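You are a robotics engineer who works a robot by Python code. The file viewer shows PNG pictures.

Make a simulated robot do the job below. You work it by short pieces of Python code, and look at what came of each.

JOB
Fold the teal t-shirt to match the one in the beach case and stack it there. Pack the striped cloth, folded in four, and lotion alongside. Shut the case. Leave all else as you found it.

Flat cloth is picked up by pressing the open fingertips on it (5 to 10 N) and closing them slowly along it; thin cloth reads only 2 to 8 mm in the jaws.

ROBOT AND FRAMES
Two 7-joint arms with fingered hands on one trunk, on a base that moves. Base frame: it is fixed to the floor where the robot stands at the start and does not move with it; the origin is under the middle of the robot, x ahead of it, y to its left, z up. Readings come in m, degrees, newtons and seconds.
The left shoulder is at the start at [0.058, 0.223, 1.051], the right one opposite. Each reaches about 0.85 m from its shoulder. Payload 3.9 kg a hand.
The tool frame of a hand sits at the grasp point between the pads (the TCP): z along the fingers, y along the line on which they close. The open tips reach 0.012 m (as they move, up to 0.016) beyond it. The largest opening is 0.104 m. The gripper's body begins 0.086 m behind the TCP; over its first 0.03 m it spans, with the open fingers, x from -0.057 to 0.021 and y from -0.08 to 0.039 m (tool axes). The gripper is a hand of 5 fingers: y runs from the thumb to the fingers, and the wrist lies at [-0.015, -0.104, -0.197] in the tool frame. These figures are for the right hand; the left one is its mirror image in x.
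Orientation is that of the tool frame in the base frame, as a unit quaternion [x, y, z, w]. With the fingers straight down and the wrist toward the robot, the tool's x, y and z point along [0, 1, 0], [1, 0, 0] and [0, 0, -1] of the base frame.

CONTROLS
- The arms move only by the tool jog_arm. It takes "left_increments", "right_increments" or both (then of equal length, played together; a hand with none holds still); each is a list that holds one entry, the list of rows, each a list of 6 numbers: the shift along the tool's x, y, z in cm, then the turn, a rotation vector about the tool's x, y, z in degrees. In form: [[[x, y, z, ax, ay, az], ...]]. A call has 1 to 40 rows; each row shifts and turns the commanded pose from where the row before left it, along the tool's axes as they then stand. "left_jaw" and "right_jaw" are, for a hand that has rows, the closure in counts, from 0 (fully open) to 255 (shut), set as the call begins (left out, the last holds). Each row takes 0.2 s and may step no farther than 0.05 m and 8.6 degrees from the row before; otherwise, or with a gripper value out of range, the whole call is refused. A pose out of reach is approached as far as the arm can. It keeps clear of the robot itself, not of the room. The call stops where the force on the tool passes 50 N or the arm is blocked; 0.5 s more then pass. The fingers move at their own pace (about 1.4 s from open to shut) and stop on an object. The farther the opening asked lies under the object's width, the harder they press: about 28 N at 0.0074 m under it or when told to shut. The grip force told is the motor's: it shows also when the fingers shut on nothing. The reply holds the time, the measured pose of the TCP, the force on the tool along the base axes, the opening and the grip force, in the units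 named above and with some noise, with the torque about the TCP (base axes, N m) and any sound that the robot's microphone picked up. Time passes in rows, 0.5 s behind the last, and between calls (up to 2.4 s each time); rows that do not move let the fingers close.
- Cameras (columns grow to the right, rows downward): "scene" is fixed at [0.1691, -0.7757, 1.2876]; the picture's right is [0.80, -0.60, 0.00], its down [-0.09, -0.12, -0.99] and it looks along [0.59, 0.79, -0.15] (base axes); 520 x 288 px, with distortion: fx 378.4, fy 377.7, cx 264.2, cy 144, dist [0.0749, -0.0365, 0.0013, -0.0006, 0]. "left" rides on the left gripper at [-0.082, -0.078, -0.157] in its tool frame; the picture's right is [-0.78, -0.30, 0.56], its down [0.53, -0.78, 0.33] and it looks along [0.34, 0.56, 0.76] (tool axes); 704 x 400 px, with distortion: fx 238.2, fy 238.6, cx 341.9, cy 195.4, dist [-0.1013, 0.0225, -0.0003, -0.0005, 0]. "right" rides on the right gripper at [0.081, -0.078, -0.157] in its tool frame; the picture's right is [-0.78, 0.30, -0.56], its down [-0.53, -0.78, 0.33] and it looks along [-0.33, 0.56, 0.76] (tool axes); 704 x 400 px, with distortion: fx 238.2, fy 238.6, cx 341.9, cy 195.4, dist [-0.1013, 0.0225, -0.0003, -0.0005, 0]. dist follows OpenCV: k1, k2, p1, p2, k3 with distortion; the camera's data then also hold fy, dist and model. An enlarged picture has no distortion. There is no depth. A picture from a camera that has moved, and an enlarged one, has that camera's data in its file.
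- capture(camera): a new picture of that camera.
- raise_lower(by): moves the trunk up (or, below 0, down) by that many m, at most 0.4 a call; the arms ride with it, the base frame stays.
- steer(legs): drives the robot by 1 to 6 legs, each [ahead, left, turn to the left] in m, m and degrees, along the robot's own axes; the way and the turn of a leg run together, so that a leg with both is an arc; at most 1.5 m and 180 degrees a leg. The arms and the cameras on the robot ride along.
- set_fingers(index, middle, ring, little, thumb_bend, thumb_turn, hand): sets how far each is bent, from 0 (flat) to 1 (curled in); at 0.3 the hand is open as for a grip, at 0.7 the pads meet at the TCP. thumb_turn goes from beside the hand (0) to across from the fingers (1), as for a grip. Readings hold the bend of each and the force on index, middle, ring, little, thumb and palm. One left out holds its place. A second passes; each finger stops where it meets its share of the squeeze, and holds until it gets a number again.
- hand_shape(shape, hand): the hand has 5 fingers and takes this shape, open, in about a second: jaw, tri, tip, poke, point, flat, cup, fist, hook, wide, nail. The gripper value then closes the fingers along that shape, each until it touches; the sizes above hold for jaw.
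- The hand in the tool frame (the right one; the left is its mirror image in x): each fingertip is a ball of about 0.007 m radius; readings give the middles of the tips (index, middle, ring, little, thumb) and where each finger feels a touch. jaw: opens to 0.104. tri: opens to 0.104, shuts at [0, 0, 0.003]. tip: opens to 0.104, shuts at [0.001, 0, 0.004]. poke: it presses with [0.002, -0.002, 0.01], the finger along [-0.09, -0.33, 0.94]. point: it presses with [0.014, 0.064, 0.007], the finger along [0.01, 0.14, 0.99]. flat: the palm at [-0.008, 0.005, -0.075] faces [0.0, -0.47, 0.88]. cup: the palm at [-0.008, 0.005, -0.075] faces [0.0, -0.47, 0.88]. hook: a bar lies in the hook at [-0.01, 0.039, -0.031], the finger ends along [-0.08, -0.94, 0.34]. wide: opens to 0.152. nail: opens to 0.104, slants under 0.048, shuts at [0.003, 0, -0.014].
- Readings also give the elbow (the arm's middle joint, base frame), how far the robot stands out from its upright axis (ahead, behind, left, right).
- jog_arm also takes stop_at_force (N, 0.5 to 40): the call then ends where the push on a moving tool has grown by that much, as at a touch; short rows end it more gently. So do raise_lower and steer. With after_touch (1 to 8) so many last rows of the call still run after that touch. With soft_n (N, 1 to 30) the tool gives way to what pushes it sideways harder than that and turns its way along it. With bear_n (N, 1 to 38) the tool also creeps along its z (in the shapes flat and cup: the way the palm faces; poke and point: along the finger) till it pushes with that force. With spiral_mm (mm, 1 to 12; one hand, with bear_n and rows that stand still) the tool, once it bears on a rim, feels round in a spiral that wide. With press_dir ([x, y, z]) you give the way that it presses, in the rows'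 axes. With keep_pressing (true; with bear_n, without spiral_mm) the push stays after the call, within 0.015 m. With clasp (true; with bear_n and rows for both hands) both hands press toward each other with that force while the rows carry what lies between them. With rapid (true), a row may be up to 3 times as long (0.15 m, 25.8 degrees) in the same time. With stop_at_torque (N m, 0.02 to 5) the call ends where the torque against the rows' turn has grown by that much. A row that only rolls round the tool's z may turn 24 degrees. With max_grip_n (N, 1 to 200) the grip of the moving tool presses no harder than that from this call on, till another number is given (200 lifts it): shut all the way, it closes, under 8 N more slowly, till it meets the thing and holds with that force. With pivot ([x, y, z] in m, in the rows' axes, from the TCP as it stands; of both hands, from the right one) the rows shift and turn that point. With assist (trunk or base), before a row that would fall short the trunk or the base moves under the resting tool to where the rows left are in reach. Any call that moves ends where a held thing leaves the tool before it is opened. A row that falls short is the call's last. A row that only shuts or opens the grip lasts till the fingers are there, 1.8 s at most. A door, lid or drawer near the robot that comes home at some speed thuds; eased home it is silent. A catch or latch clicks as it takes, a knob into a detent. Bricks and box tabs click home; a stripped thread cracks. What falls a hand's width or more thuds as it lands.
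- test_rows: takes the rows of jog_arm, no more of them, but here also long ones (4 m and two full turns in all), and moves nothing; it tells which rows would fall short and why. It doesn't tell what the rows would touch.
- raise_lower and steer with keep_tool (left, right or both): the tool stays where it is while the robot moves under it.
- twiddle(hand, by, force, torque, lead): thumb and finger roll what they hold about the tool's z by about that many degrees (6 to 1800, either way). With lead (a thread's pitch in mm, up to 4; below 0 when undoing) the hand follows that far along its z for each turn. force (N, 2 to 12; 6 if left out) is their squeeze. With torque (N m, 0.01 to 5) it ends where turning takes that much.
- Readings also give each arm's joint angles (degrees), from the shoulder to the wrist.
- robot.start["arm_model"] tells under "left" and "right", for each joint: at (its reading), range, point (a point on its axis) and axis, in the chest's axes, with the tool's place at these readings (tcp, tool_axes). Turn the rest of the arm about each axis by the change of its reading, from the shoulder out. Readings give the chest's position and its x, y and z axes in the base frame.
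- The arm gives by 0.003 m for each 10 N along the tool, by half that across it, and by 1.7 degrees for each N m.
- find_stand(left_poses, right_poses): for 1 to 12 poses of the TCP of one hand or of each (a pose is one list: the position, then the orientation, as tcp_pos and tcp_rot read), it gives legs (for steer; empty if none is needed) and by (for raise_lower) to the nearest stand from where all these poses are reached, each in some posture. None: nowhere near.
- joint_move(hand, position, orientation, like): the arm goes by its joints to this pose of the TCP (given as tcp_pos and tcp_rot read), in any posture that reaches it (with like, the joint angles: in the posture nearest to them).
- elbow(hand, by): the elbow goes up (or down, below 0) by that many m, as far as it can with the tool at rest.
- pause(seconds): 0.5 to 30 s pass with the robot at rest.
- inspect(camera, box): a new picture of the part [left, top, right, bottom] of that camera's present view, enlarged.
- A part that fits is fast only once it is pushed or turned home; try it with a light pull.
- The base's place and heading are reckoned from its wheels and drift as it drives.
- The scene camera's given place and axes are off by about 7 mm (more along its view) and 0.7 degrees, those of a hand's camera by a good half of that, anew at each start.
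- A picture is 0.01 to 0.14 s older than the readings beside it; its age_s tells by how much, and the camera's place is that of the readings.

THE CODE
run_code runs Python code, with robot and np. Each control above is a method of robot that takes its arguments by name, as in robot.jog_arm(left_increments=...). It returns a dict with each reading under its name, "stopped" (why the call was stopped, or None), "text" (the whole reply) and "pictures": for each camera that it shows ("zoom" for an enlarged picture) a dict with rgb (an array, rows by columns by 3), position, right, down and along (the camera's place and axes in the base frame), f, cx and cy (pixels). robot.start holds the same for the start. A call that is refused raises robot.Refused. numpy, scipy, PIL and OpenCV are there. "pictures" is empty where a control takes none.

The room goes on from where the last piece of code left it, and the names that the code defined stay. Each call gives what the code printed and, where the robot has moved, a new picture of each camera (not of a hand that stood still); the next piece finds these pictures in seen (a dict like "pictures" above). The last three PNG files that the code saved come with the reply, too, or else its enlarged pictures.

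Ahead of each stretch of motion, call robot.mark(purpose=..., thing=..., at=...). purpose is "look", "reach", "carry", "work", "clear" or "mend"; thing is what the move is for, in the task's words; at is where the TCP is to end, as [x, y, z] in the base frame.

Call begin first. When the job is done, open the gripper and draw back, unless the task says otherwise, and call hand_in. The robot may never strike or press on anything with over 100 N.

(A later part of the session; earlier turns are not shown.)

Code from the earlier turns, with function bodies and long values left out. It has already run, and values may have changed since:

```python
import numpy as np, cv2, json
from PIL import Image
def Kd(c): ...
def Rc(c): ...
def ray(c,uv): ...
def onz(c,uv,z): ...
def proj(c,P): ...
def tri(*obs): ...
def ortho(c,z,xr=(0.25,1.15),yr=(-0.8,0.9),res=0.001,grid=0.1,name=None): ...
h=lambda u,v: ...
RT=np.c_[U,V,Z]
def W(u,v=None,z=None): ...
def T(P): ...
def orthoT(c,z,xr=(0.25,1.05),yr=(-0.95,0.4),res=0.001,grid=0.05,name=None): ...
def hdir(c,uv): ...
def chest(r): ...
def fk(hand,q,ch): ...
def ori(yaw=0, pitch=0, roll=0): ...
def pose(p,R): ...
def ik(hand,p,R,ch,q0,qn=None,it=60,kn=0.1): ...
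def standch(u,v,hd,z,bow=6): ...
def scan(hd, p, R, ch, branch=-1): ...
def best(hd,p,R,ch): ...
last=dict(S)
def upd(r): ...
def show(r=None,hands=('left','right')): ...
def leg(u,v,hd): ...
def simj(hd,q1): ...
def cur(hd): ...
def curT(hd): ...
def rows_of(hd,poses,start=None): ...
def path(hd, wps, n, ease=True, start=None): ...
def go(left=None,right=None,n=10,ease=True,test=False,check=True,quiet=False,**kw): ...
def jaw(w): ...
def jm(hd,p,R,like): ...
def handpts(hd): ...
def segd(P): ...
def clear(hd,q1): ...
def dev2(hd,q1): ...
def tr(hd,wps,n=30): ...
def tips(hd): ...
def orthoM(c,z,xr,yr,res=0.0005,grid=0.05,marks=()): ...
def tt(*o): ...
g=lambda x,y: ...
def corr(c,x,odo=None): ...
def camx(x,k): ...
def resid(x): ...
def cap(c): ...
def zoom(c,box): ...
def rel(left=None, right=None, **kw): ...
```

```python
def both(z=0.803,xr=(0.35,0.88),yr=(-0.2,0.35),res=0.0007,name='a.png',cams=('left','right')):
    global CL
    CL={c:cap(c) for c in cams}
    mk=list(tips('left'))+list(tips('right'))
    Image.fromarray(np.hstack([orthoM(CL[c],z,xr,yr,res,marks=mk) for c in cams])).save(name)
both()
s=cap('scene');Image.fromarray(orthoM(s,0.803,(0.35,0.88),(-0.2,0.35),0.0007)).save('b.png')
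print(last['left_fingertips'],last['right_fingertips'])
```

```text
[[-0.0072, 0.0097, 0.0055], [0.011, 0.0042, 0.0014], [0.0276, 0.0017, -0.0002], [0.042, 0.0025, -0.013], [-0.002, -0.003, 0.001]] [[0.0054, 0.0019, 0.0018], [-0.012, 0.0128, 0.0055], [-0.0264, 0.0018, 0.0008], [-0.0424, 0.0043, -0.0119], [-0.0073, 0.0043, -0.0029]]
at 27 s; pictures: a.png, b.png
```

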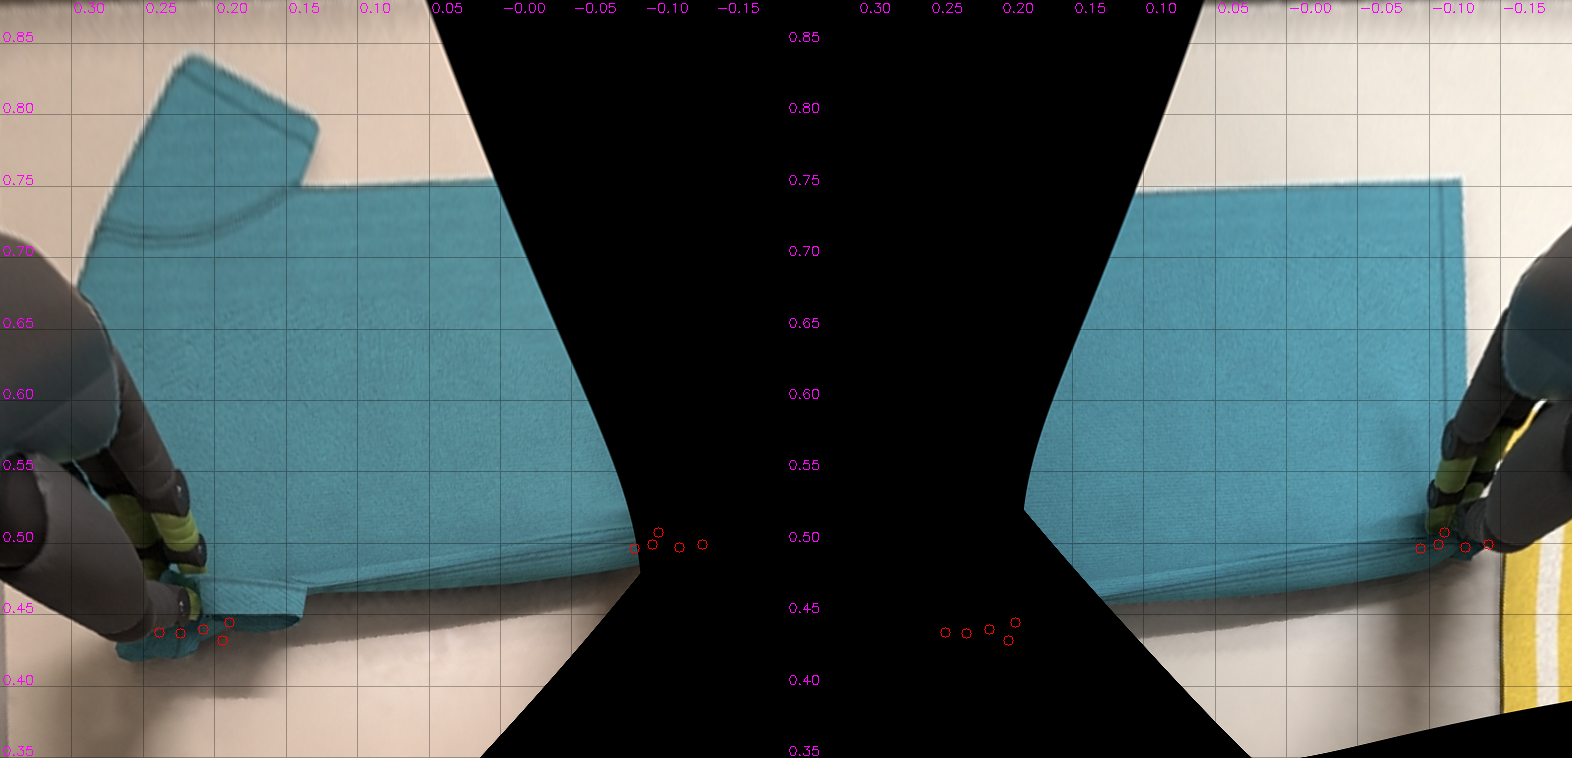

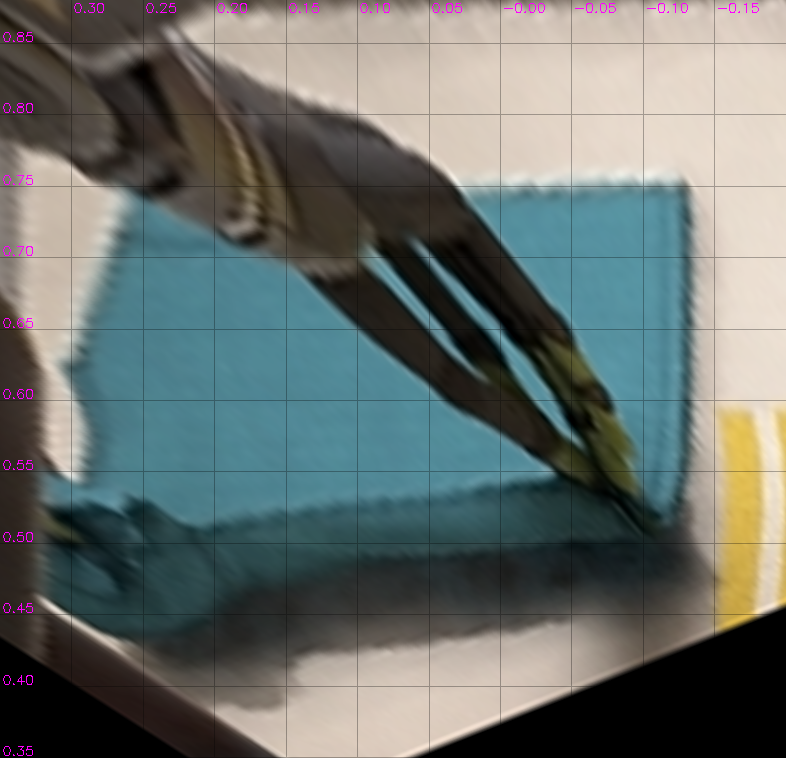

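```python
Lw=[([0.49,0.197,0.888],ori(0,-8)),([0.55,0.199,0.872],ori(0,-18)),([0.582,0.2,0.838],ori(0,-25))]
Rw=[([0.515,-0.099,0.852],ori(0,-8)),([0.54,-0.098,0.848],ori(0,-18)),([0.556,-0.098,0.832],ori(0,-25))]
go(left=Lw,right=Rw,n=12)
both()
zoom('right',[130,100,430,310]);zoom('scene',[0,200,230,288]);
Image.fromarray(zoom('right',[130,100,430,310])['rgb']).save('b.png');Image.fromarray(zoom('scene',[0,200,230,288])['rgb']).save('c.png')
```

```text
t 30.6 stopped None
  left [0.5821 0.2004 0.8389] ypr [  0.  -25.2   0.2] F [-0.9 -1.2  0.5] w 0.0 g 28.1 ff [0.1, 0.1, 0.1, 0.1, 0.0, 0.1] q [33, 23, -4, 73, 23, -94, -3] elb [0.27 0.19 1.  ]
  right [ 0.5567 -0.0996  0.8311] ypr [ -0.3 -25.2   0.1] F [-0.4  1.5 -0.2] w 0.0005 g 27.8 ff [0.0, 0.0, 0.0, 0.0, 0.1, 0.1] q [67, 2, -88, 63, -123, 76, -114] elb [ 0.4  -0.37  1.11]
at 31 s; pictures: scene, right, left, a.png, b.png, c.png
```

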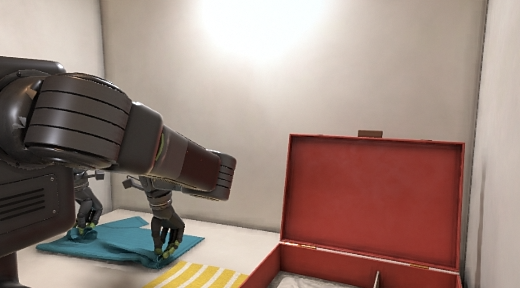

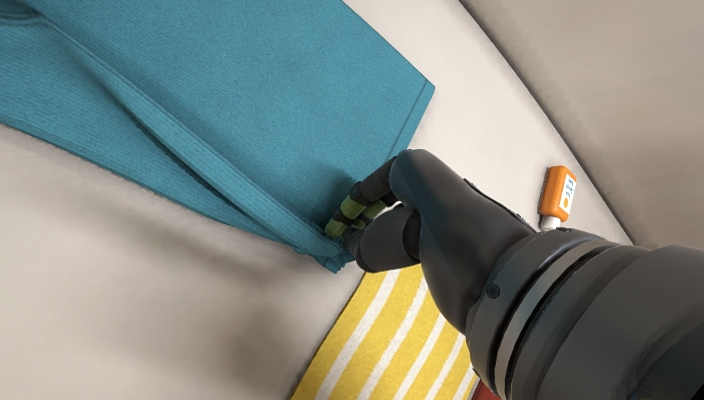

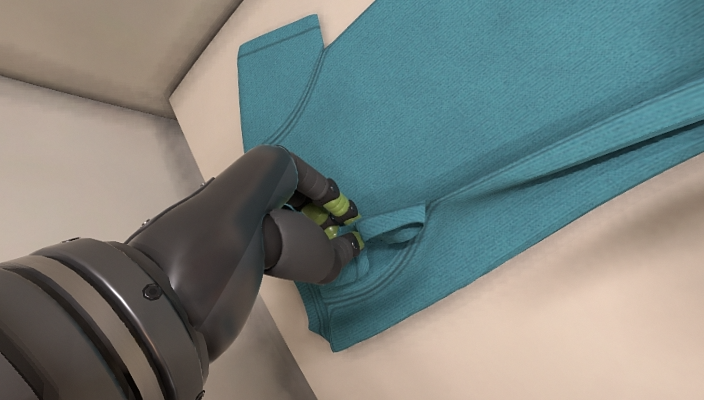

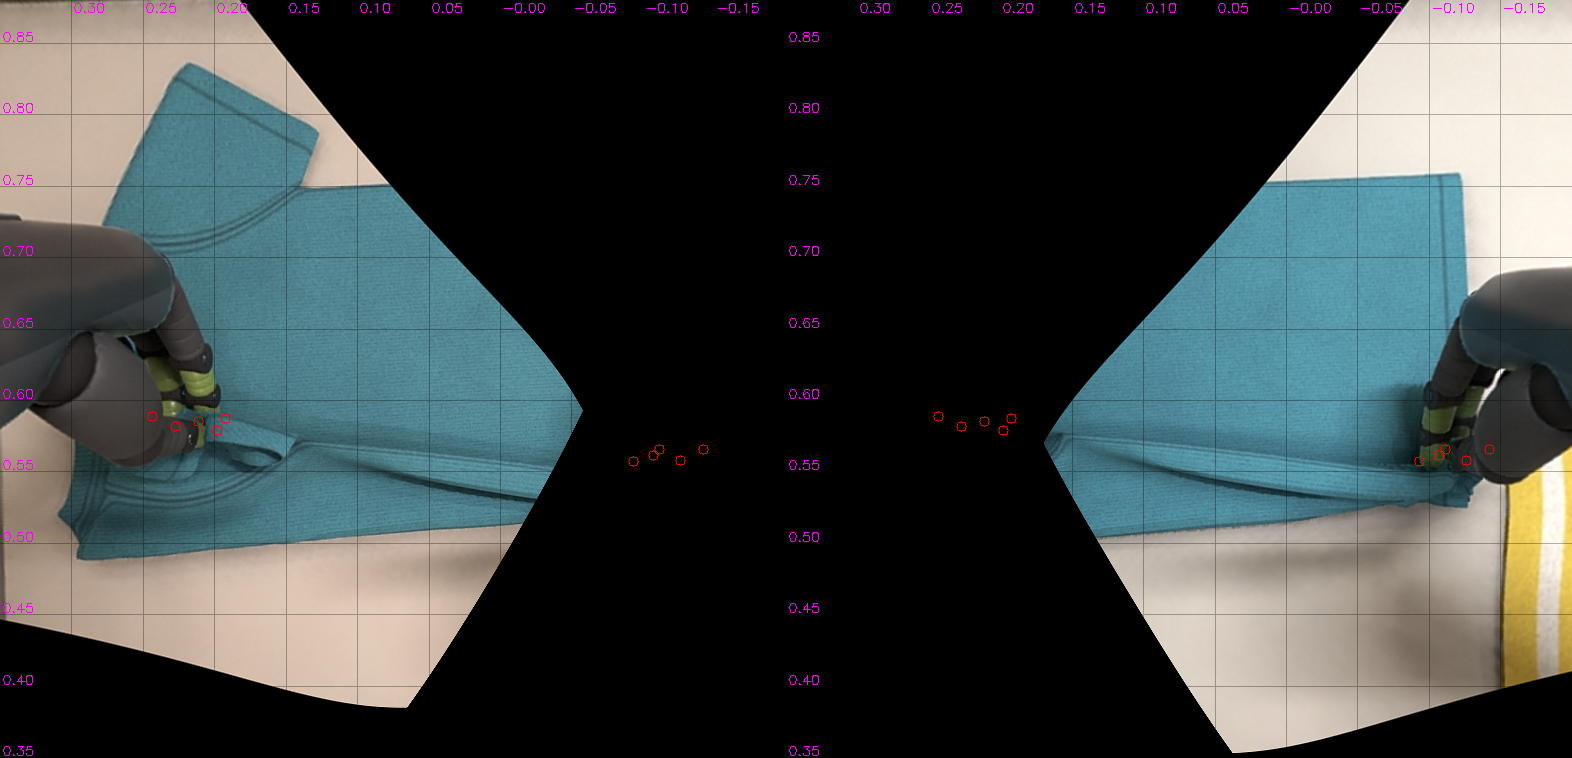

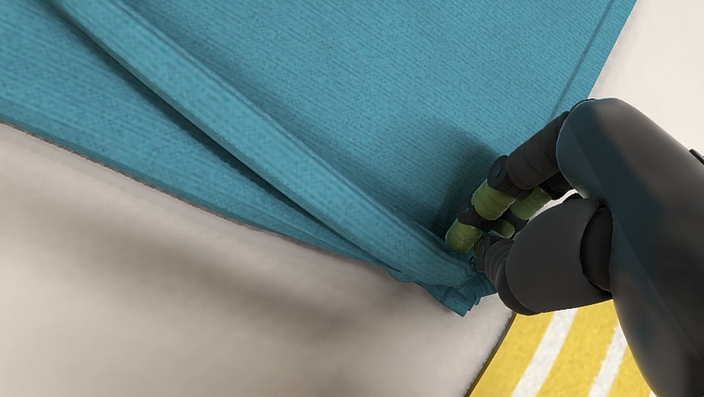

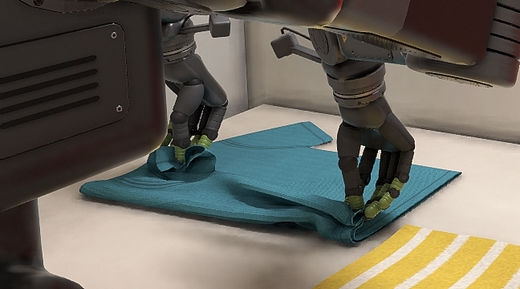

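```python
go(left=[([0.597,0.2,0.838],ori(0,-25))],right=[([0.566,-0.098,0.833],ori(0,-25))],n=4,left_jaw=jaw(0.045),right_jaw=jaw(0.04))
print(tips('left')[[0,4]],tips('right')[[0,4]])
def looks(lb=[230,100,530,330],rb=[130,100,430,310],sb=[0,200,230,288]):
    ims=[]
    if lb: ims.append(zoom('left',lb)['rgb'])
    if rb: ims.append(zoom('right',rb)['rgb'])
    if ims: Image.fromarray(np.hstack(ims)).save('b.png')
    if sb: Image.fromarray(zoom('scene',sb)['rgb']).resize((1040,578)).save('c.png')
both();looks()
```

```text
t 31.9 stopped None
  left [0.5984 0.2013 0.837 ] ypr [  0.  -25.2   0.3] F [-0.4 -0.6 -0.4] w 0.0453 g 0.2 ff [0.1, 0.0, 0.0, 0.1, 0.0, 0.0] q [36, 22, -5, 68, 22, -92, -4] elb [0.29 0.18 1.01]
  right [ 0.567  -0.0978  0.834 ] ypr [ -0.3 -25.1  -0. ] F [-0.5  0.9  0.2] w 0.0401 g 0.0 ff [0.1, 0.0, 0.1, 0.0, 0.1, 0.0] q [67, 0, -88, 60, -122, 75, -116] elb [ 0.4  -0.37  1.11]
[[0.6234 0.1953 0.821 ]
 [0.5689 0.201  0.8477]] [[ 0.5902 -0.0913  0.8195]
 [ 0.5402 -0.0977  0.8426]]
at 32 s; pictures: scene, right, left, a.png, b.png, c.png
```

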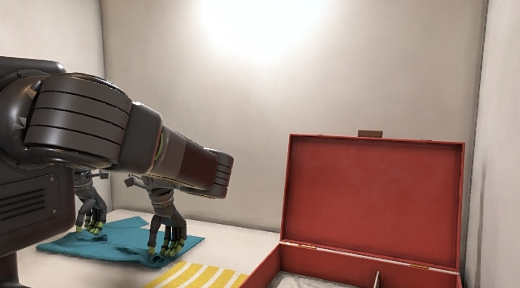

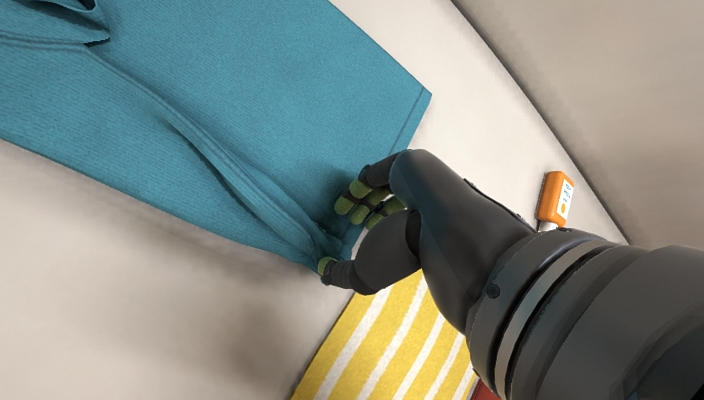

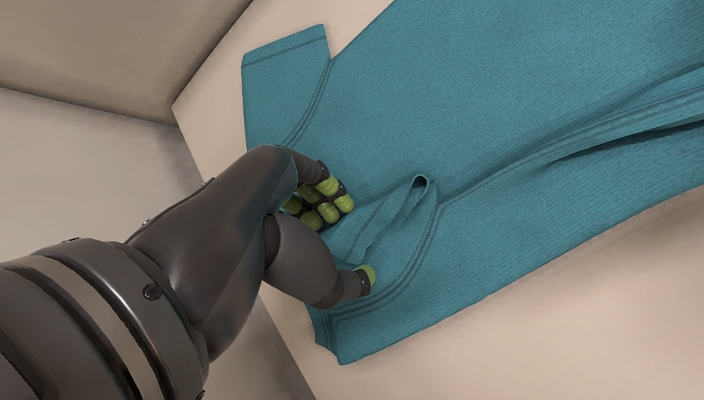

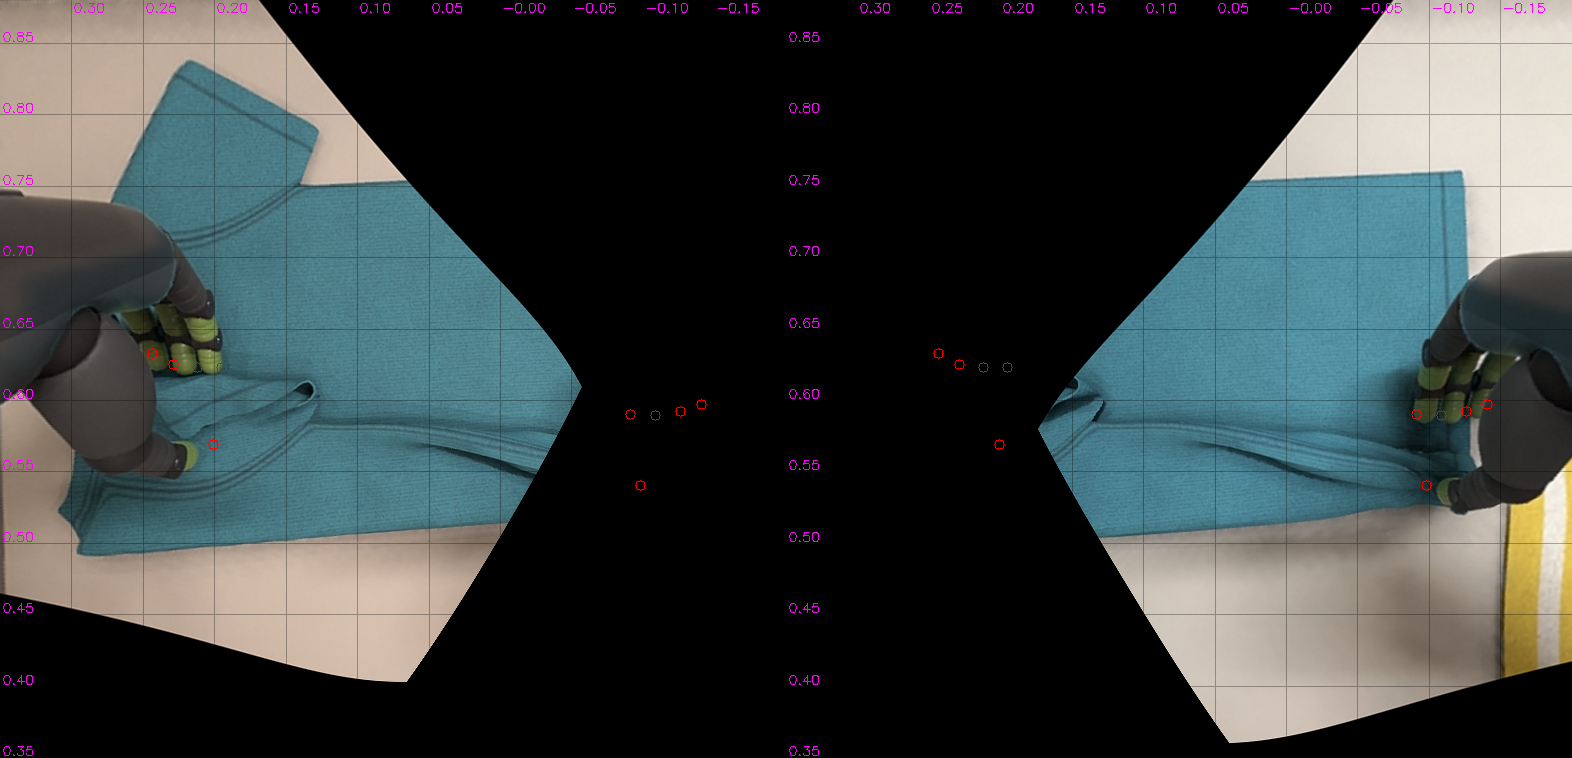

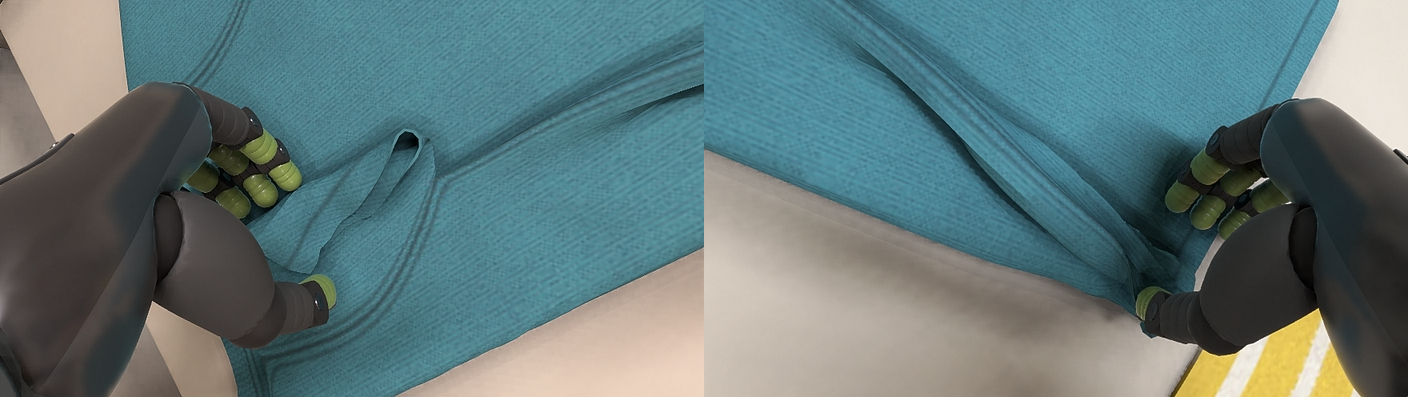

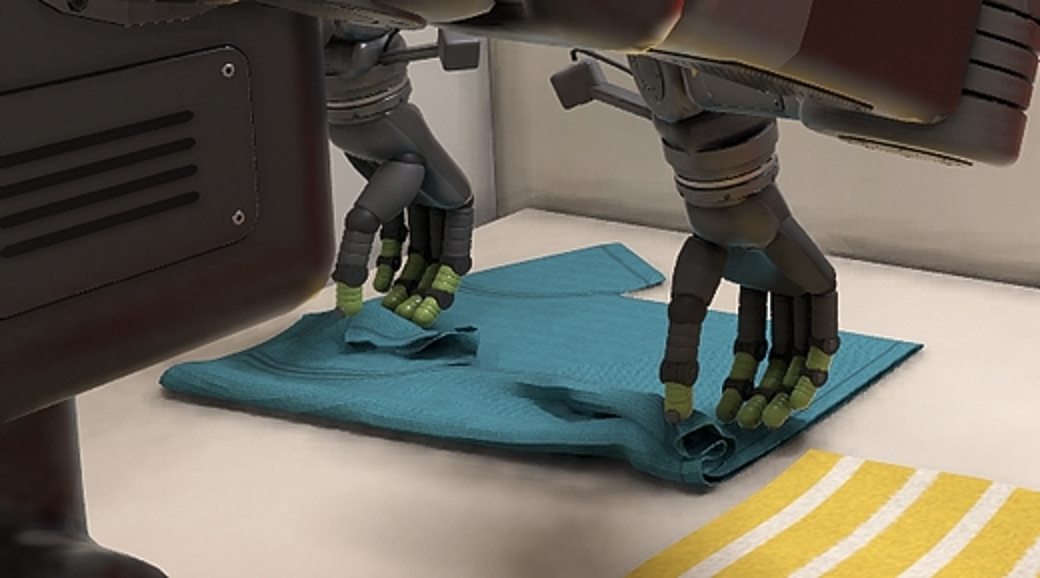

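```python
zs=zoom('scene',[115,235,195,280]);zr=zoom('right',[250,190,380,300]);zl=zoom('left',[300,160,450,300])
Image.fromarray(zs['rgb']).resize((1040,578),Image.LANCZOS).save('a.png');Image.fromarray(zr['rgb']).save('b.png');Image.fromarray(zl['rgb']).save('c.png')
def onv(c,uv,v):
    o,d=ray(c,uv);o=o@RT;d=d@RT;return (o+d*(v-o[1])/d[1]).round(4)
for u_ in(0.5,0.52,0.54,0.56,0.58):
    print(u_,[(z,(proj(zs,W(u_,-0.125,z))[0]*2).round().tolist()) for z in(0.80,0.81,0.82,0.83)])
```

```text
0.5 [(0.8, [452.0, 501.0]), (0.81, [450.0, 455.0]), (0.82, [448.0, 409.0]), (0.83, [446.0, 363.0])]
0.52 [(0.8, [516.0, 458.0]), (0.81, [515.0, 413.0]), (0.82, [513.0, 368.0]), (0.83, [511.0, 322.0])]
0.54 [(0.8, [578.0, 417.0]), (0.81, [577.0, 372.0]), (0.82, [575.0, 328.0]), (0.83, [573.0, 283.0])]
0.56 [(0.8, [638.0, 377.0]), (0.81, [636.0, 333.0]), (0.82, [635.0, 289.0]), (0.83, [633.0, 245.0])]
0.58 [(0.8, [696.0, 338.0]), (0.81, [694.0, 295.0]), (0.82, [693.0, 252.0]), (0.83, [691.0, 209.0])]
at 32 s; pictures: a.png, b.png, c.png
```

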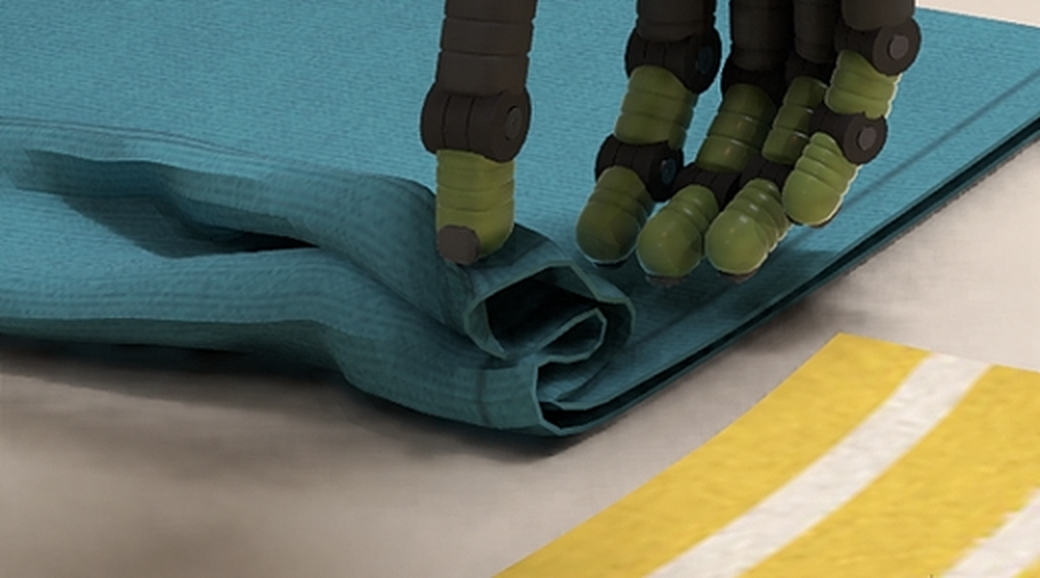

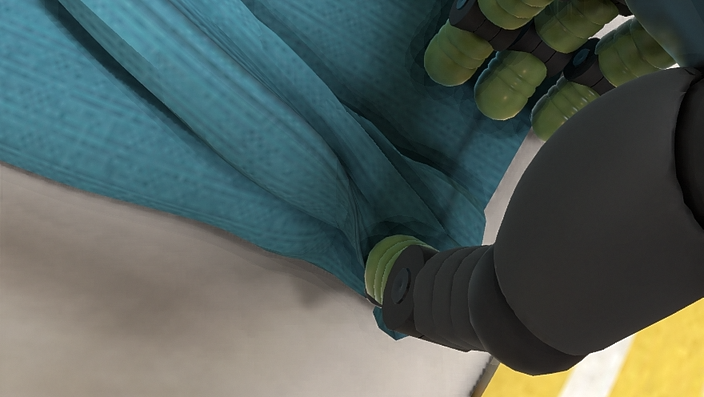

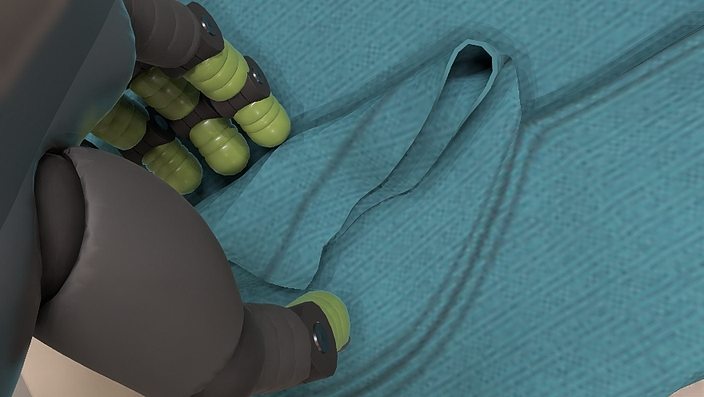

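```python
def at_tip(p,R,off): return (np.array(p)-T(R@np.array(off)),R)
TH_O=[0,-0.059,0.002]
R15=ori(0,12)
Lw=[at_tip([0.548,0.205,0.845],ori(0,0),TH_O),at_tip([0.548,0.205,0.823],R15,TH_O)]
Rw=[at_tip([0.50,-0.09,0.848],ori(0,0),TH_O),at_tip([0.495,-0.088,0.830],R15,TH_O)]
# lift the fingers' side first so they clear the curl
go(left=[([0.602,0.202,0.85],ori(0,-10))]+Lw,right=[([0.562,-0.095,0.852],ori(0,-10))]+Rw,n=9,left_jaw=0,right_jaw=0)
print(tips('left')[[0,4]],tips('right')[[0,4]])
go(left=[at_tip([0.61,0.205,0.821],R15,TH_O)],right=[at_tip([0.555,-0.088,0.829],R15,TH_O)],n=7)
both();looks()
```

```text
t 34.1 stopped None
  left [0.6039 0.2042 0.8372] ypr [ 0.3 12.3 -0.1] F [-0.5  0.2 -0.6] w 0.0989 g 0.0 ff [0.1, 0.1, 0.0, 0.0, 0.0, 0.0] q [10, 21, 8, 93, 25, -57, -7] elb [0.16 0.18 0.94]
  right [ 0.5518 -0.0881  0.844 ] ypr [ 0.3 12.1  0.1] F [-0.5 -0.1  0.3] w 0.0973 g 0.1 ff [0.1, 0.1, 0.1, 0.1, 0.1, 0.0] q [67, 5, -105, 89, -164, 80, -77] elb [ 0.39 -0.39  1.11]
[[0.6626 0.1984 0.847 ]
 [0.5473 0.2037 0.8227]] [[ 0.6089 -0.0818  0.8533]
 [ 0.4944 -0.0887  0.8299]]
t 36.3 stopped None
  left [0.668  0.2039 0.8347] ypr [ 0.2 12.3 -0. ] F [ 0.3 -0.2  0.6] w 0.0989 g 0.1 ff [0.0, 0.0, 0.1, 0.0, 0.0, 0.1] q [22, 20, 4, 78, 24, -53, -9] elb [0.23 0.17 0.96]
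  right [ 0.6122 -0.087   0.8415] ypr [ 0.3 12.   0.1] F [-0.  -0.1 -0.1] w 0.0973 g 0.0 ff [0.0, 0.0, 0.0, 0.0, 0.1, 0.2] q [69, 3, -104, 76, -161, 70, -82] elb [ 0.4  -0.38  1.11]
at 38 s; pictures: scene, right, left, a.png, b.png, c.png
```

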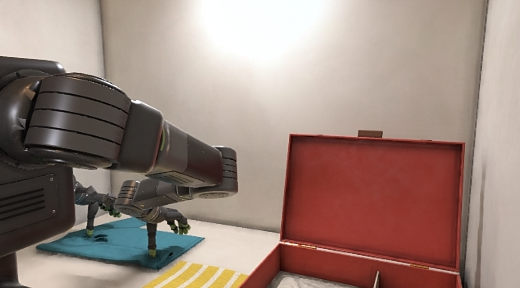

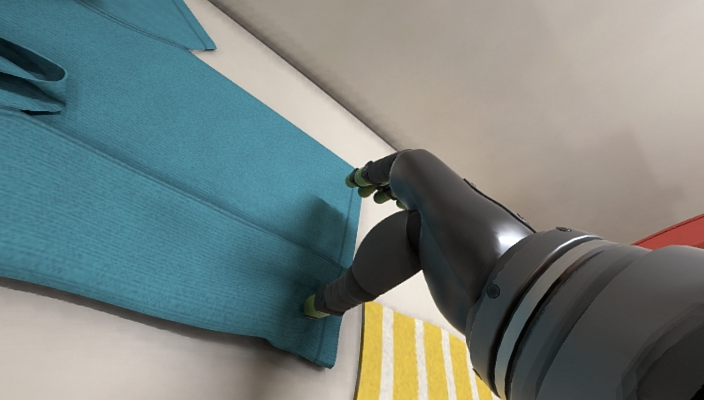

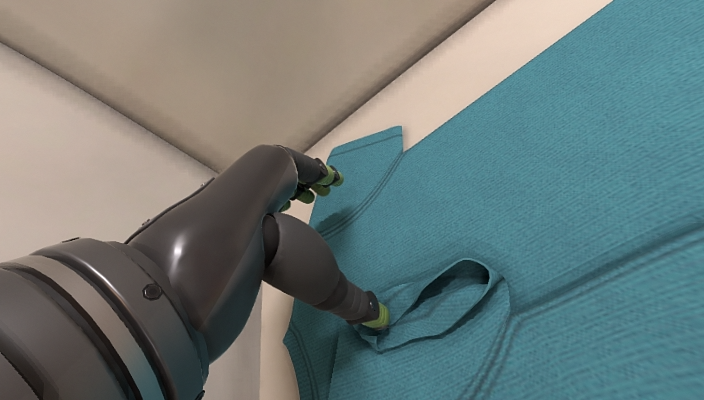

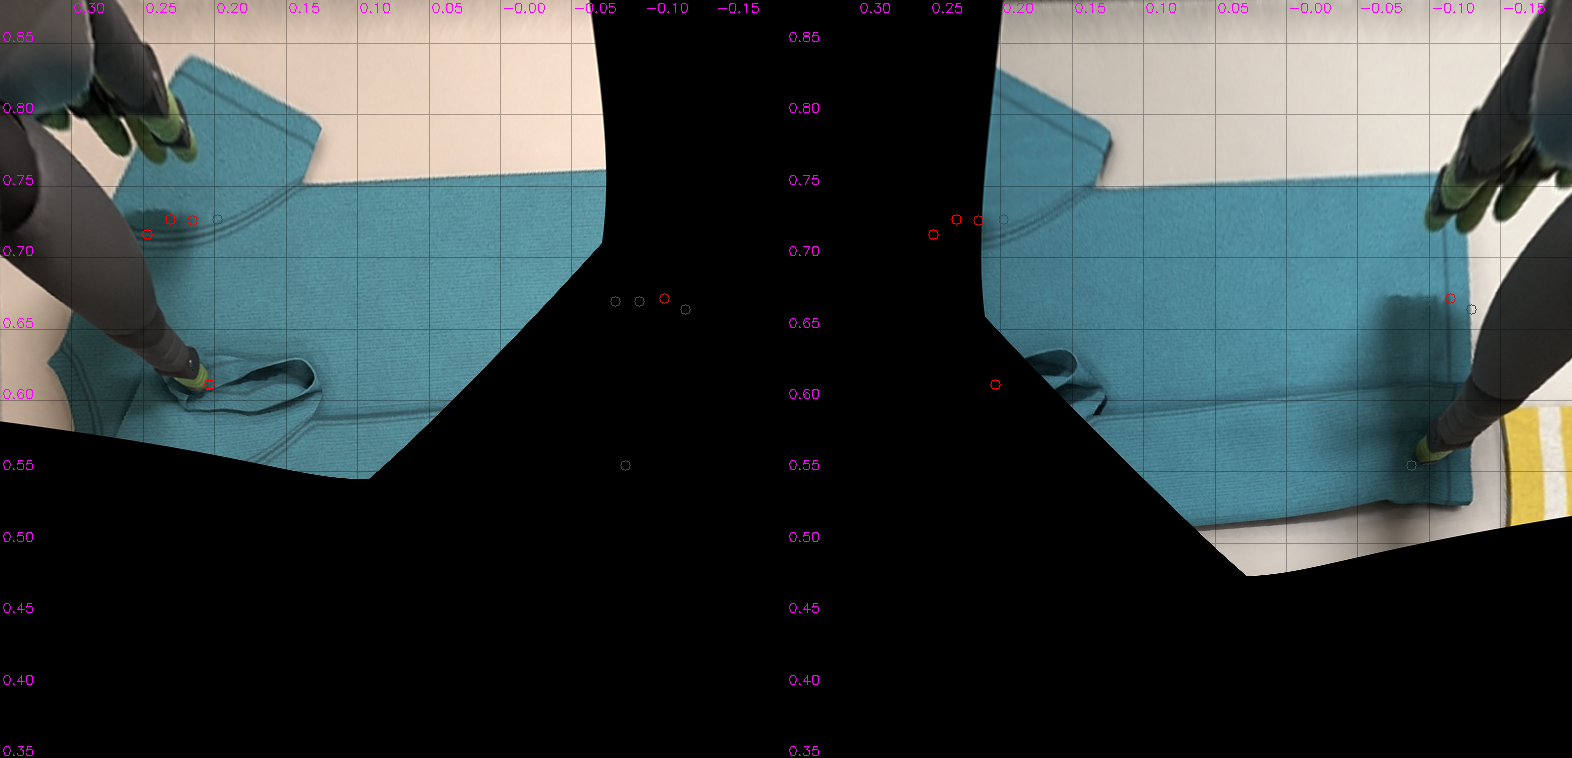

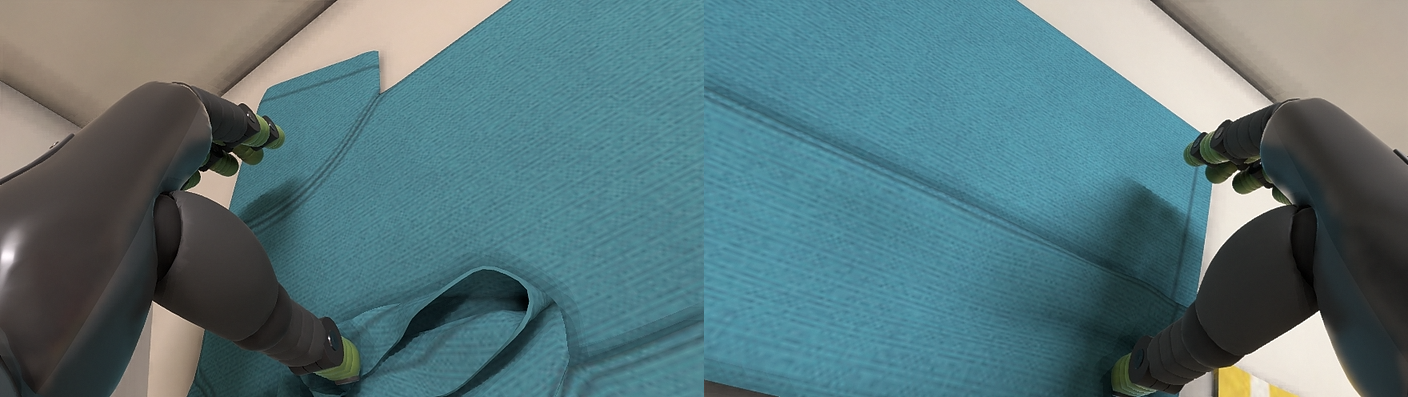

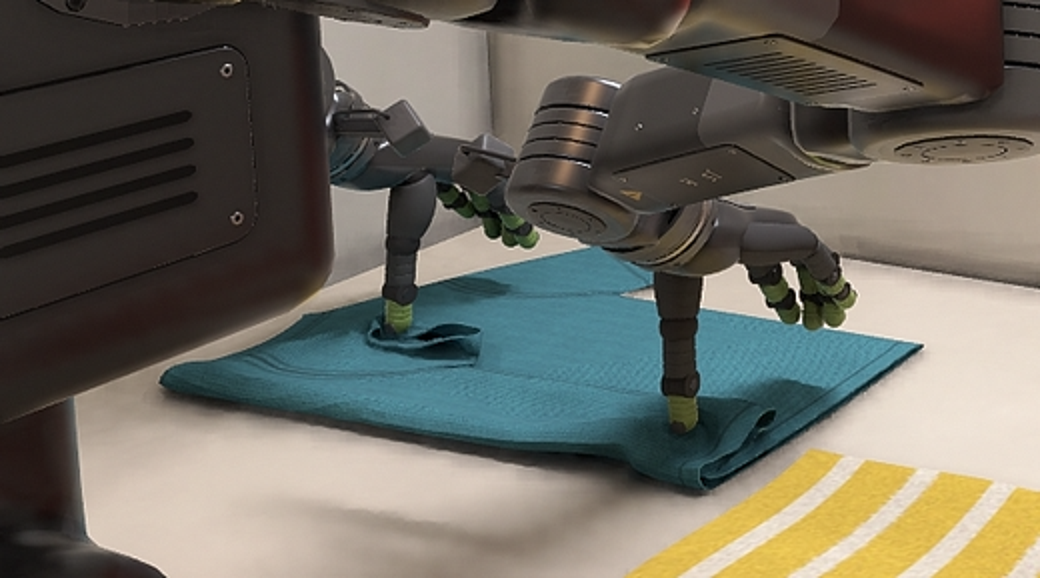

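```python
go(left=[at_tip([0.665,0.207,0.820],R15,TH_O),at_tip([0.685,0.207,0.83],R15,TH_O),at_tip([0.695,0.205,0.865],ori(0,8),TH_O)],right=[([0.615,-0.088,0.87],ori(0,8)),([0.68,-0.095,0.885],ori(0,4))],n=10)
both();looks()
```

```text
t 43.1 stopped None
  left [0.7518 0.2047 0.8759] ypr [-0.2  7.6 -0.4] F [ 0.9 -0.2 -0.2] w 0.0989 g 0.1 ff [0.0, 0.0, 0.0, 0.1, 0.1, 0.0] q [45, 18, -2, 53, 23, -54, -12] elb [0.32 0.16 1.03]
  right [ 0.6787 -0.0952  0.8866] ypr [-0.1  4.1 -0.2] F [-0.2  0.9 -0.6] w 0.0973 g 0.1 ff [0.0, 0.0, 0.0, 0.0, 0.1, 0.0] q [75, 0, -98, 60, -142, 62, -101] elb [ 0.41 -0.36  1.16]
at 45 s; pictures: scene, right, left, a.png, b.png, c.png
```

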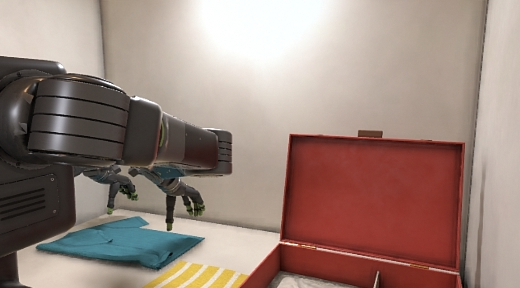

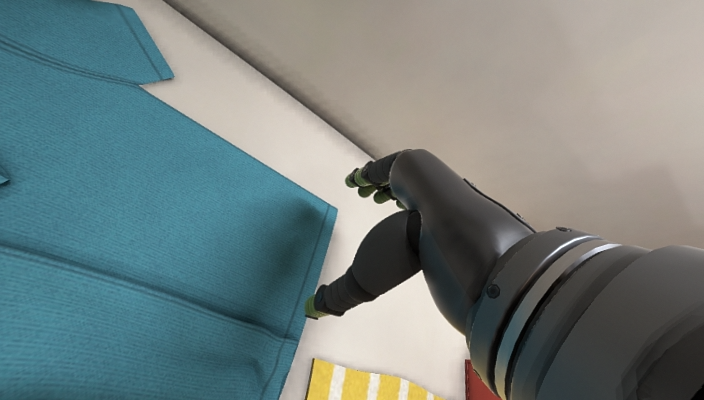

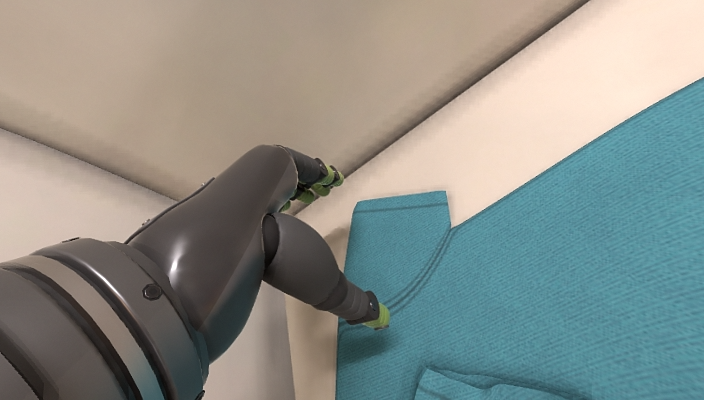

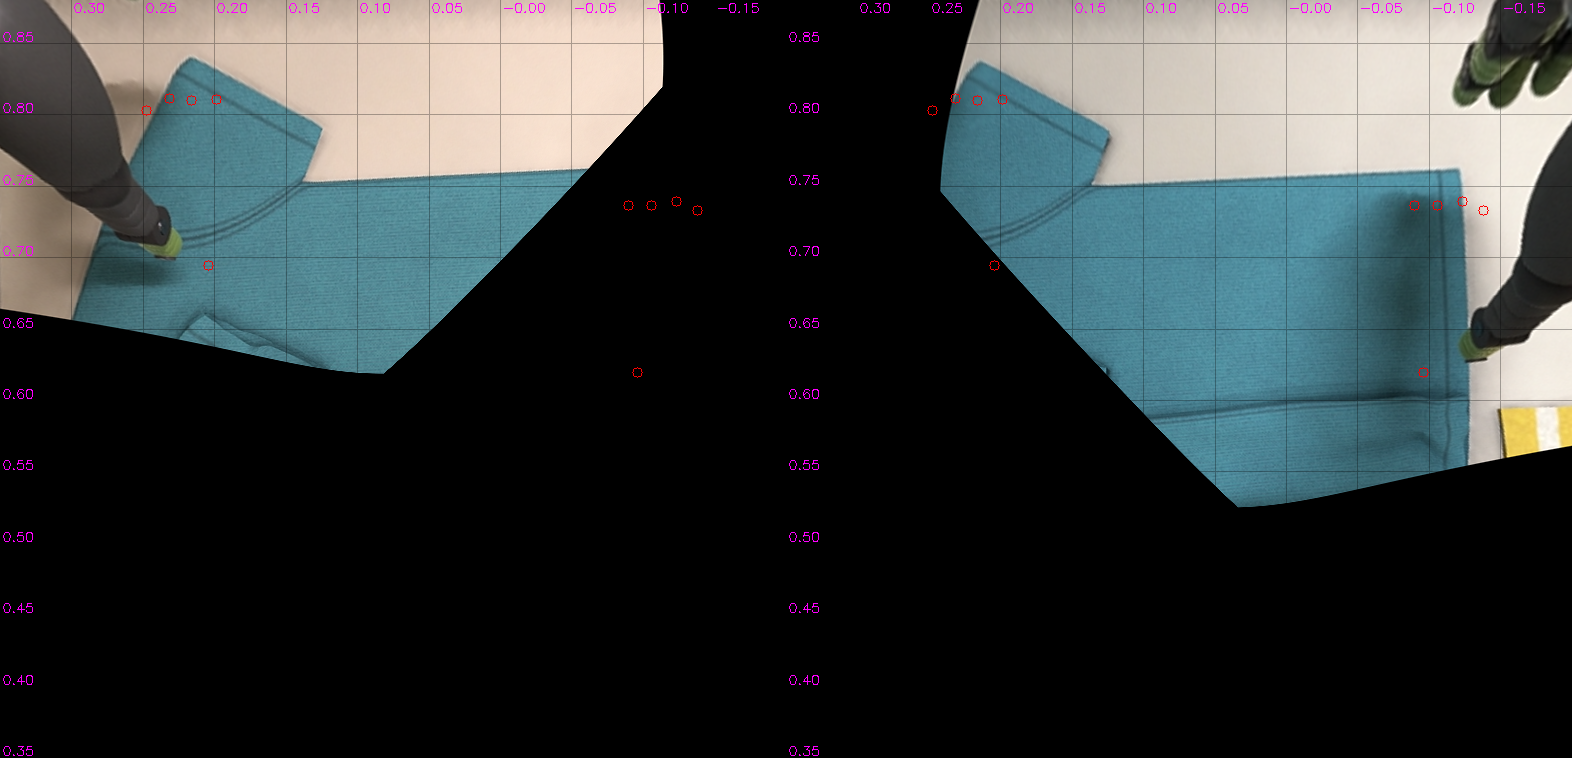

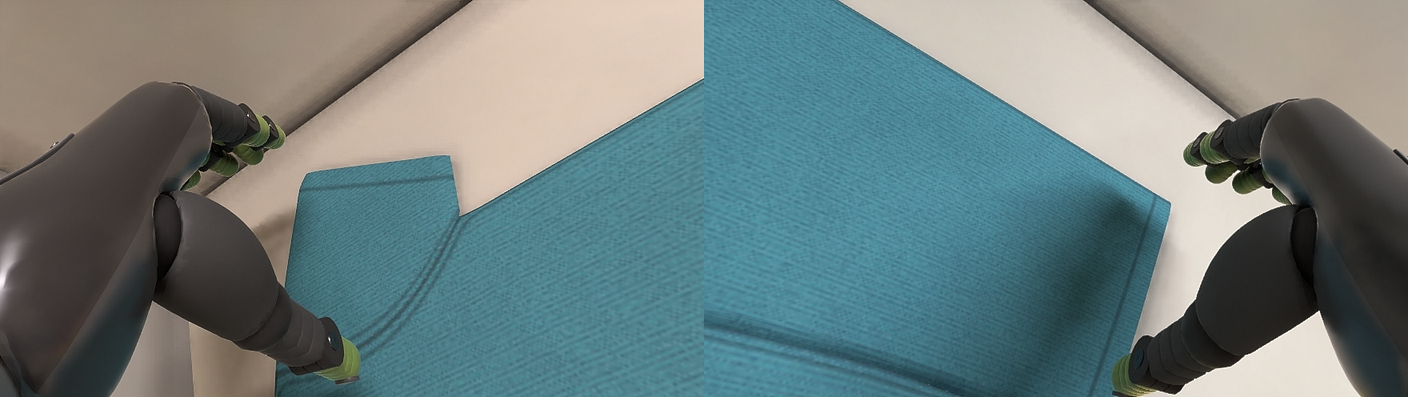

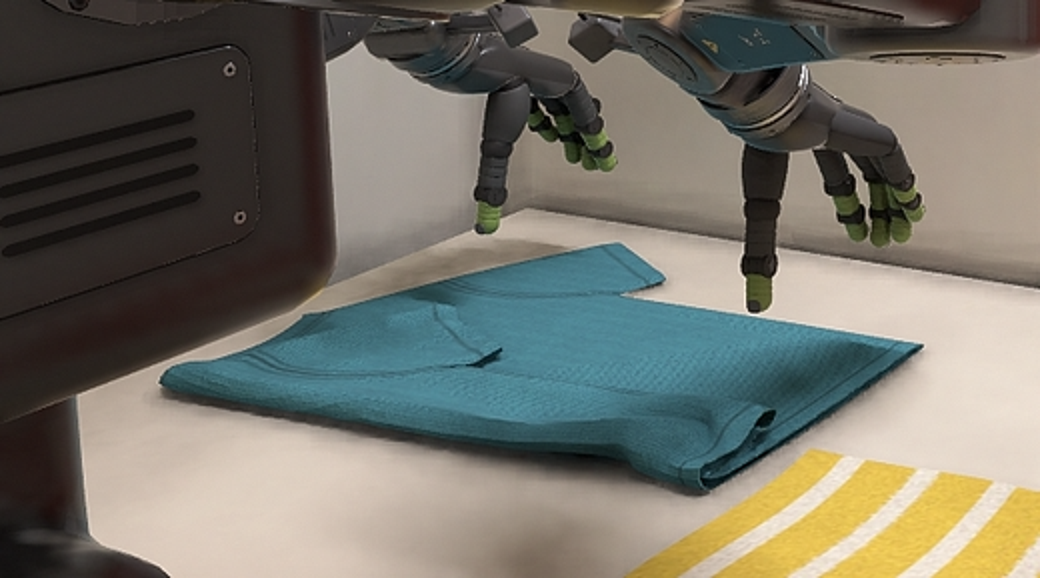

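```python
robot.mark(purpose='reach',thing='teal t-shirt, far sleeve and hem corner',at=list(W(0.784,0.205,0.813)))
r=upd(robot.steer(legs=[[0.06,0,0]],keep_tool='both'));show();print(r['robot x, y, heading'])
go(left=[([0.784,0.203,0.845],ori())],right=[([0.725,-0.097,0.845],ori())],n=6,left_jaw=jaw(0.06),right_jaw=jaw(0.046))
both()
```

```text
t 46.8 stopped None
  left [0.7536 0.2031 0.8769] ypr [-0.2  7.6 -0.4] F [-1.   0.6  0.9] w 0.0989 g 0.1 ff [0.0, 0.0, 0.0, 0.0, 0.0, 0.0] q [32, 21, 1, 74, 24, -62, -7] elb [0.33 0.18 0.99]
  right [ 0.6812 -0.0969  0.886 ] ypr [-0.1  4.  -0.3] F [ 0.2 -0.2 -0.3] w 0.0973 g 0.0 ff [0.0, 0.0, 0.0, 0.1, 0.0, 0.1] q [74, 5, -99, 78, -146, 71, -92] elb [ 0.47 -0.39  1.15]
[0.2052, -0.0673, 30.1]
t 48.6 stopped None
  left [0.7846 0.2034 0.8453] ypr [-0.3  0.1 -0.1] F [ 0.  -0.7  0.2] w 0.0604 g 0.1 ff [0.1, 0.0, 0.0, 0.0, 0.1, 0.1] q [43, 19, -3, 54, 22, -60, -10] elb [0.38 0.17 1.02]
  right [ 0.7247 -0.0978  0.845 ] ypr [-0.3  0.3  0.2] F [0.2 1.3 0.4] w 0.0456 g 0.1 ff [0.0, 0.0, 0.0, 0.0, 0.1, 0.0] q [72, -1, -98, 58, -140, 60, -103] elb [ 0.46 -0.36  1.13]
at 49 s; pictures: scene, right, left, a.png
```

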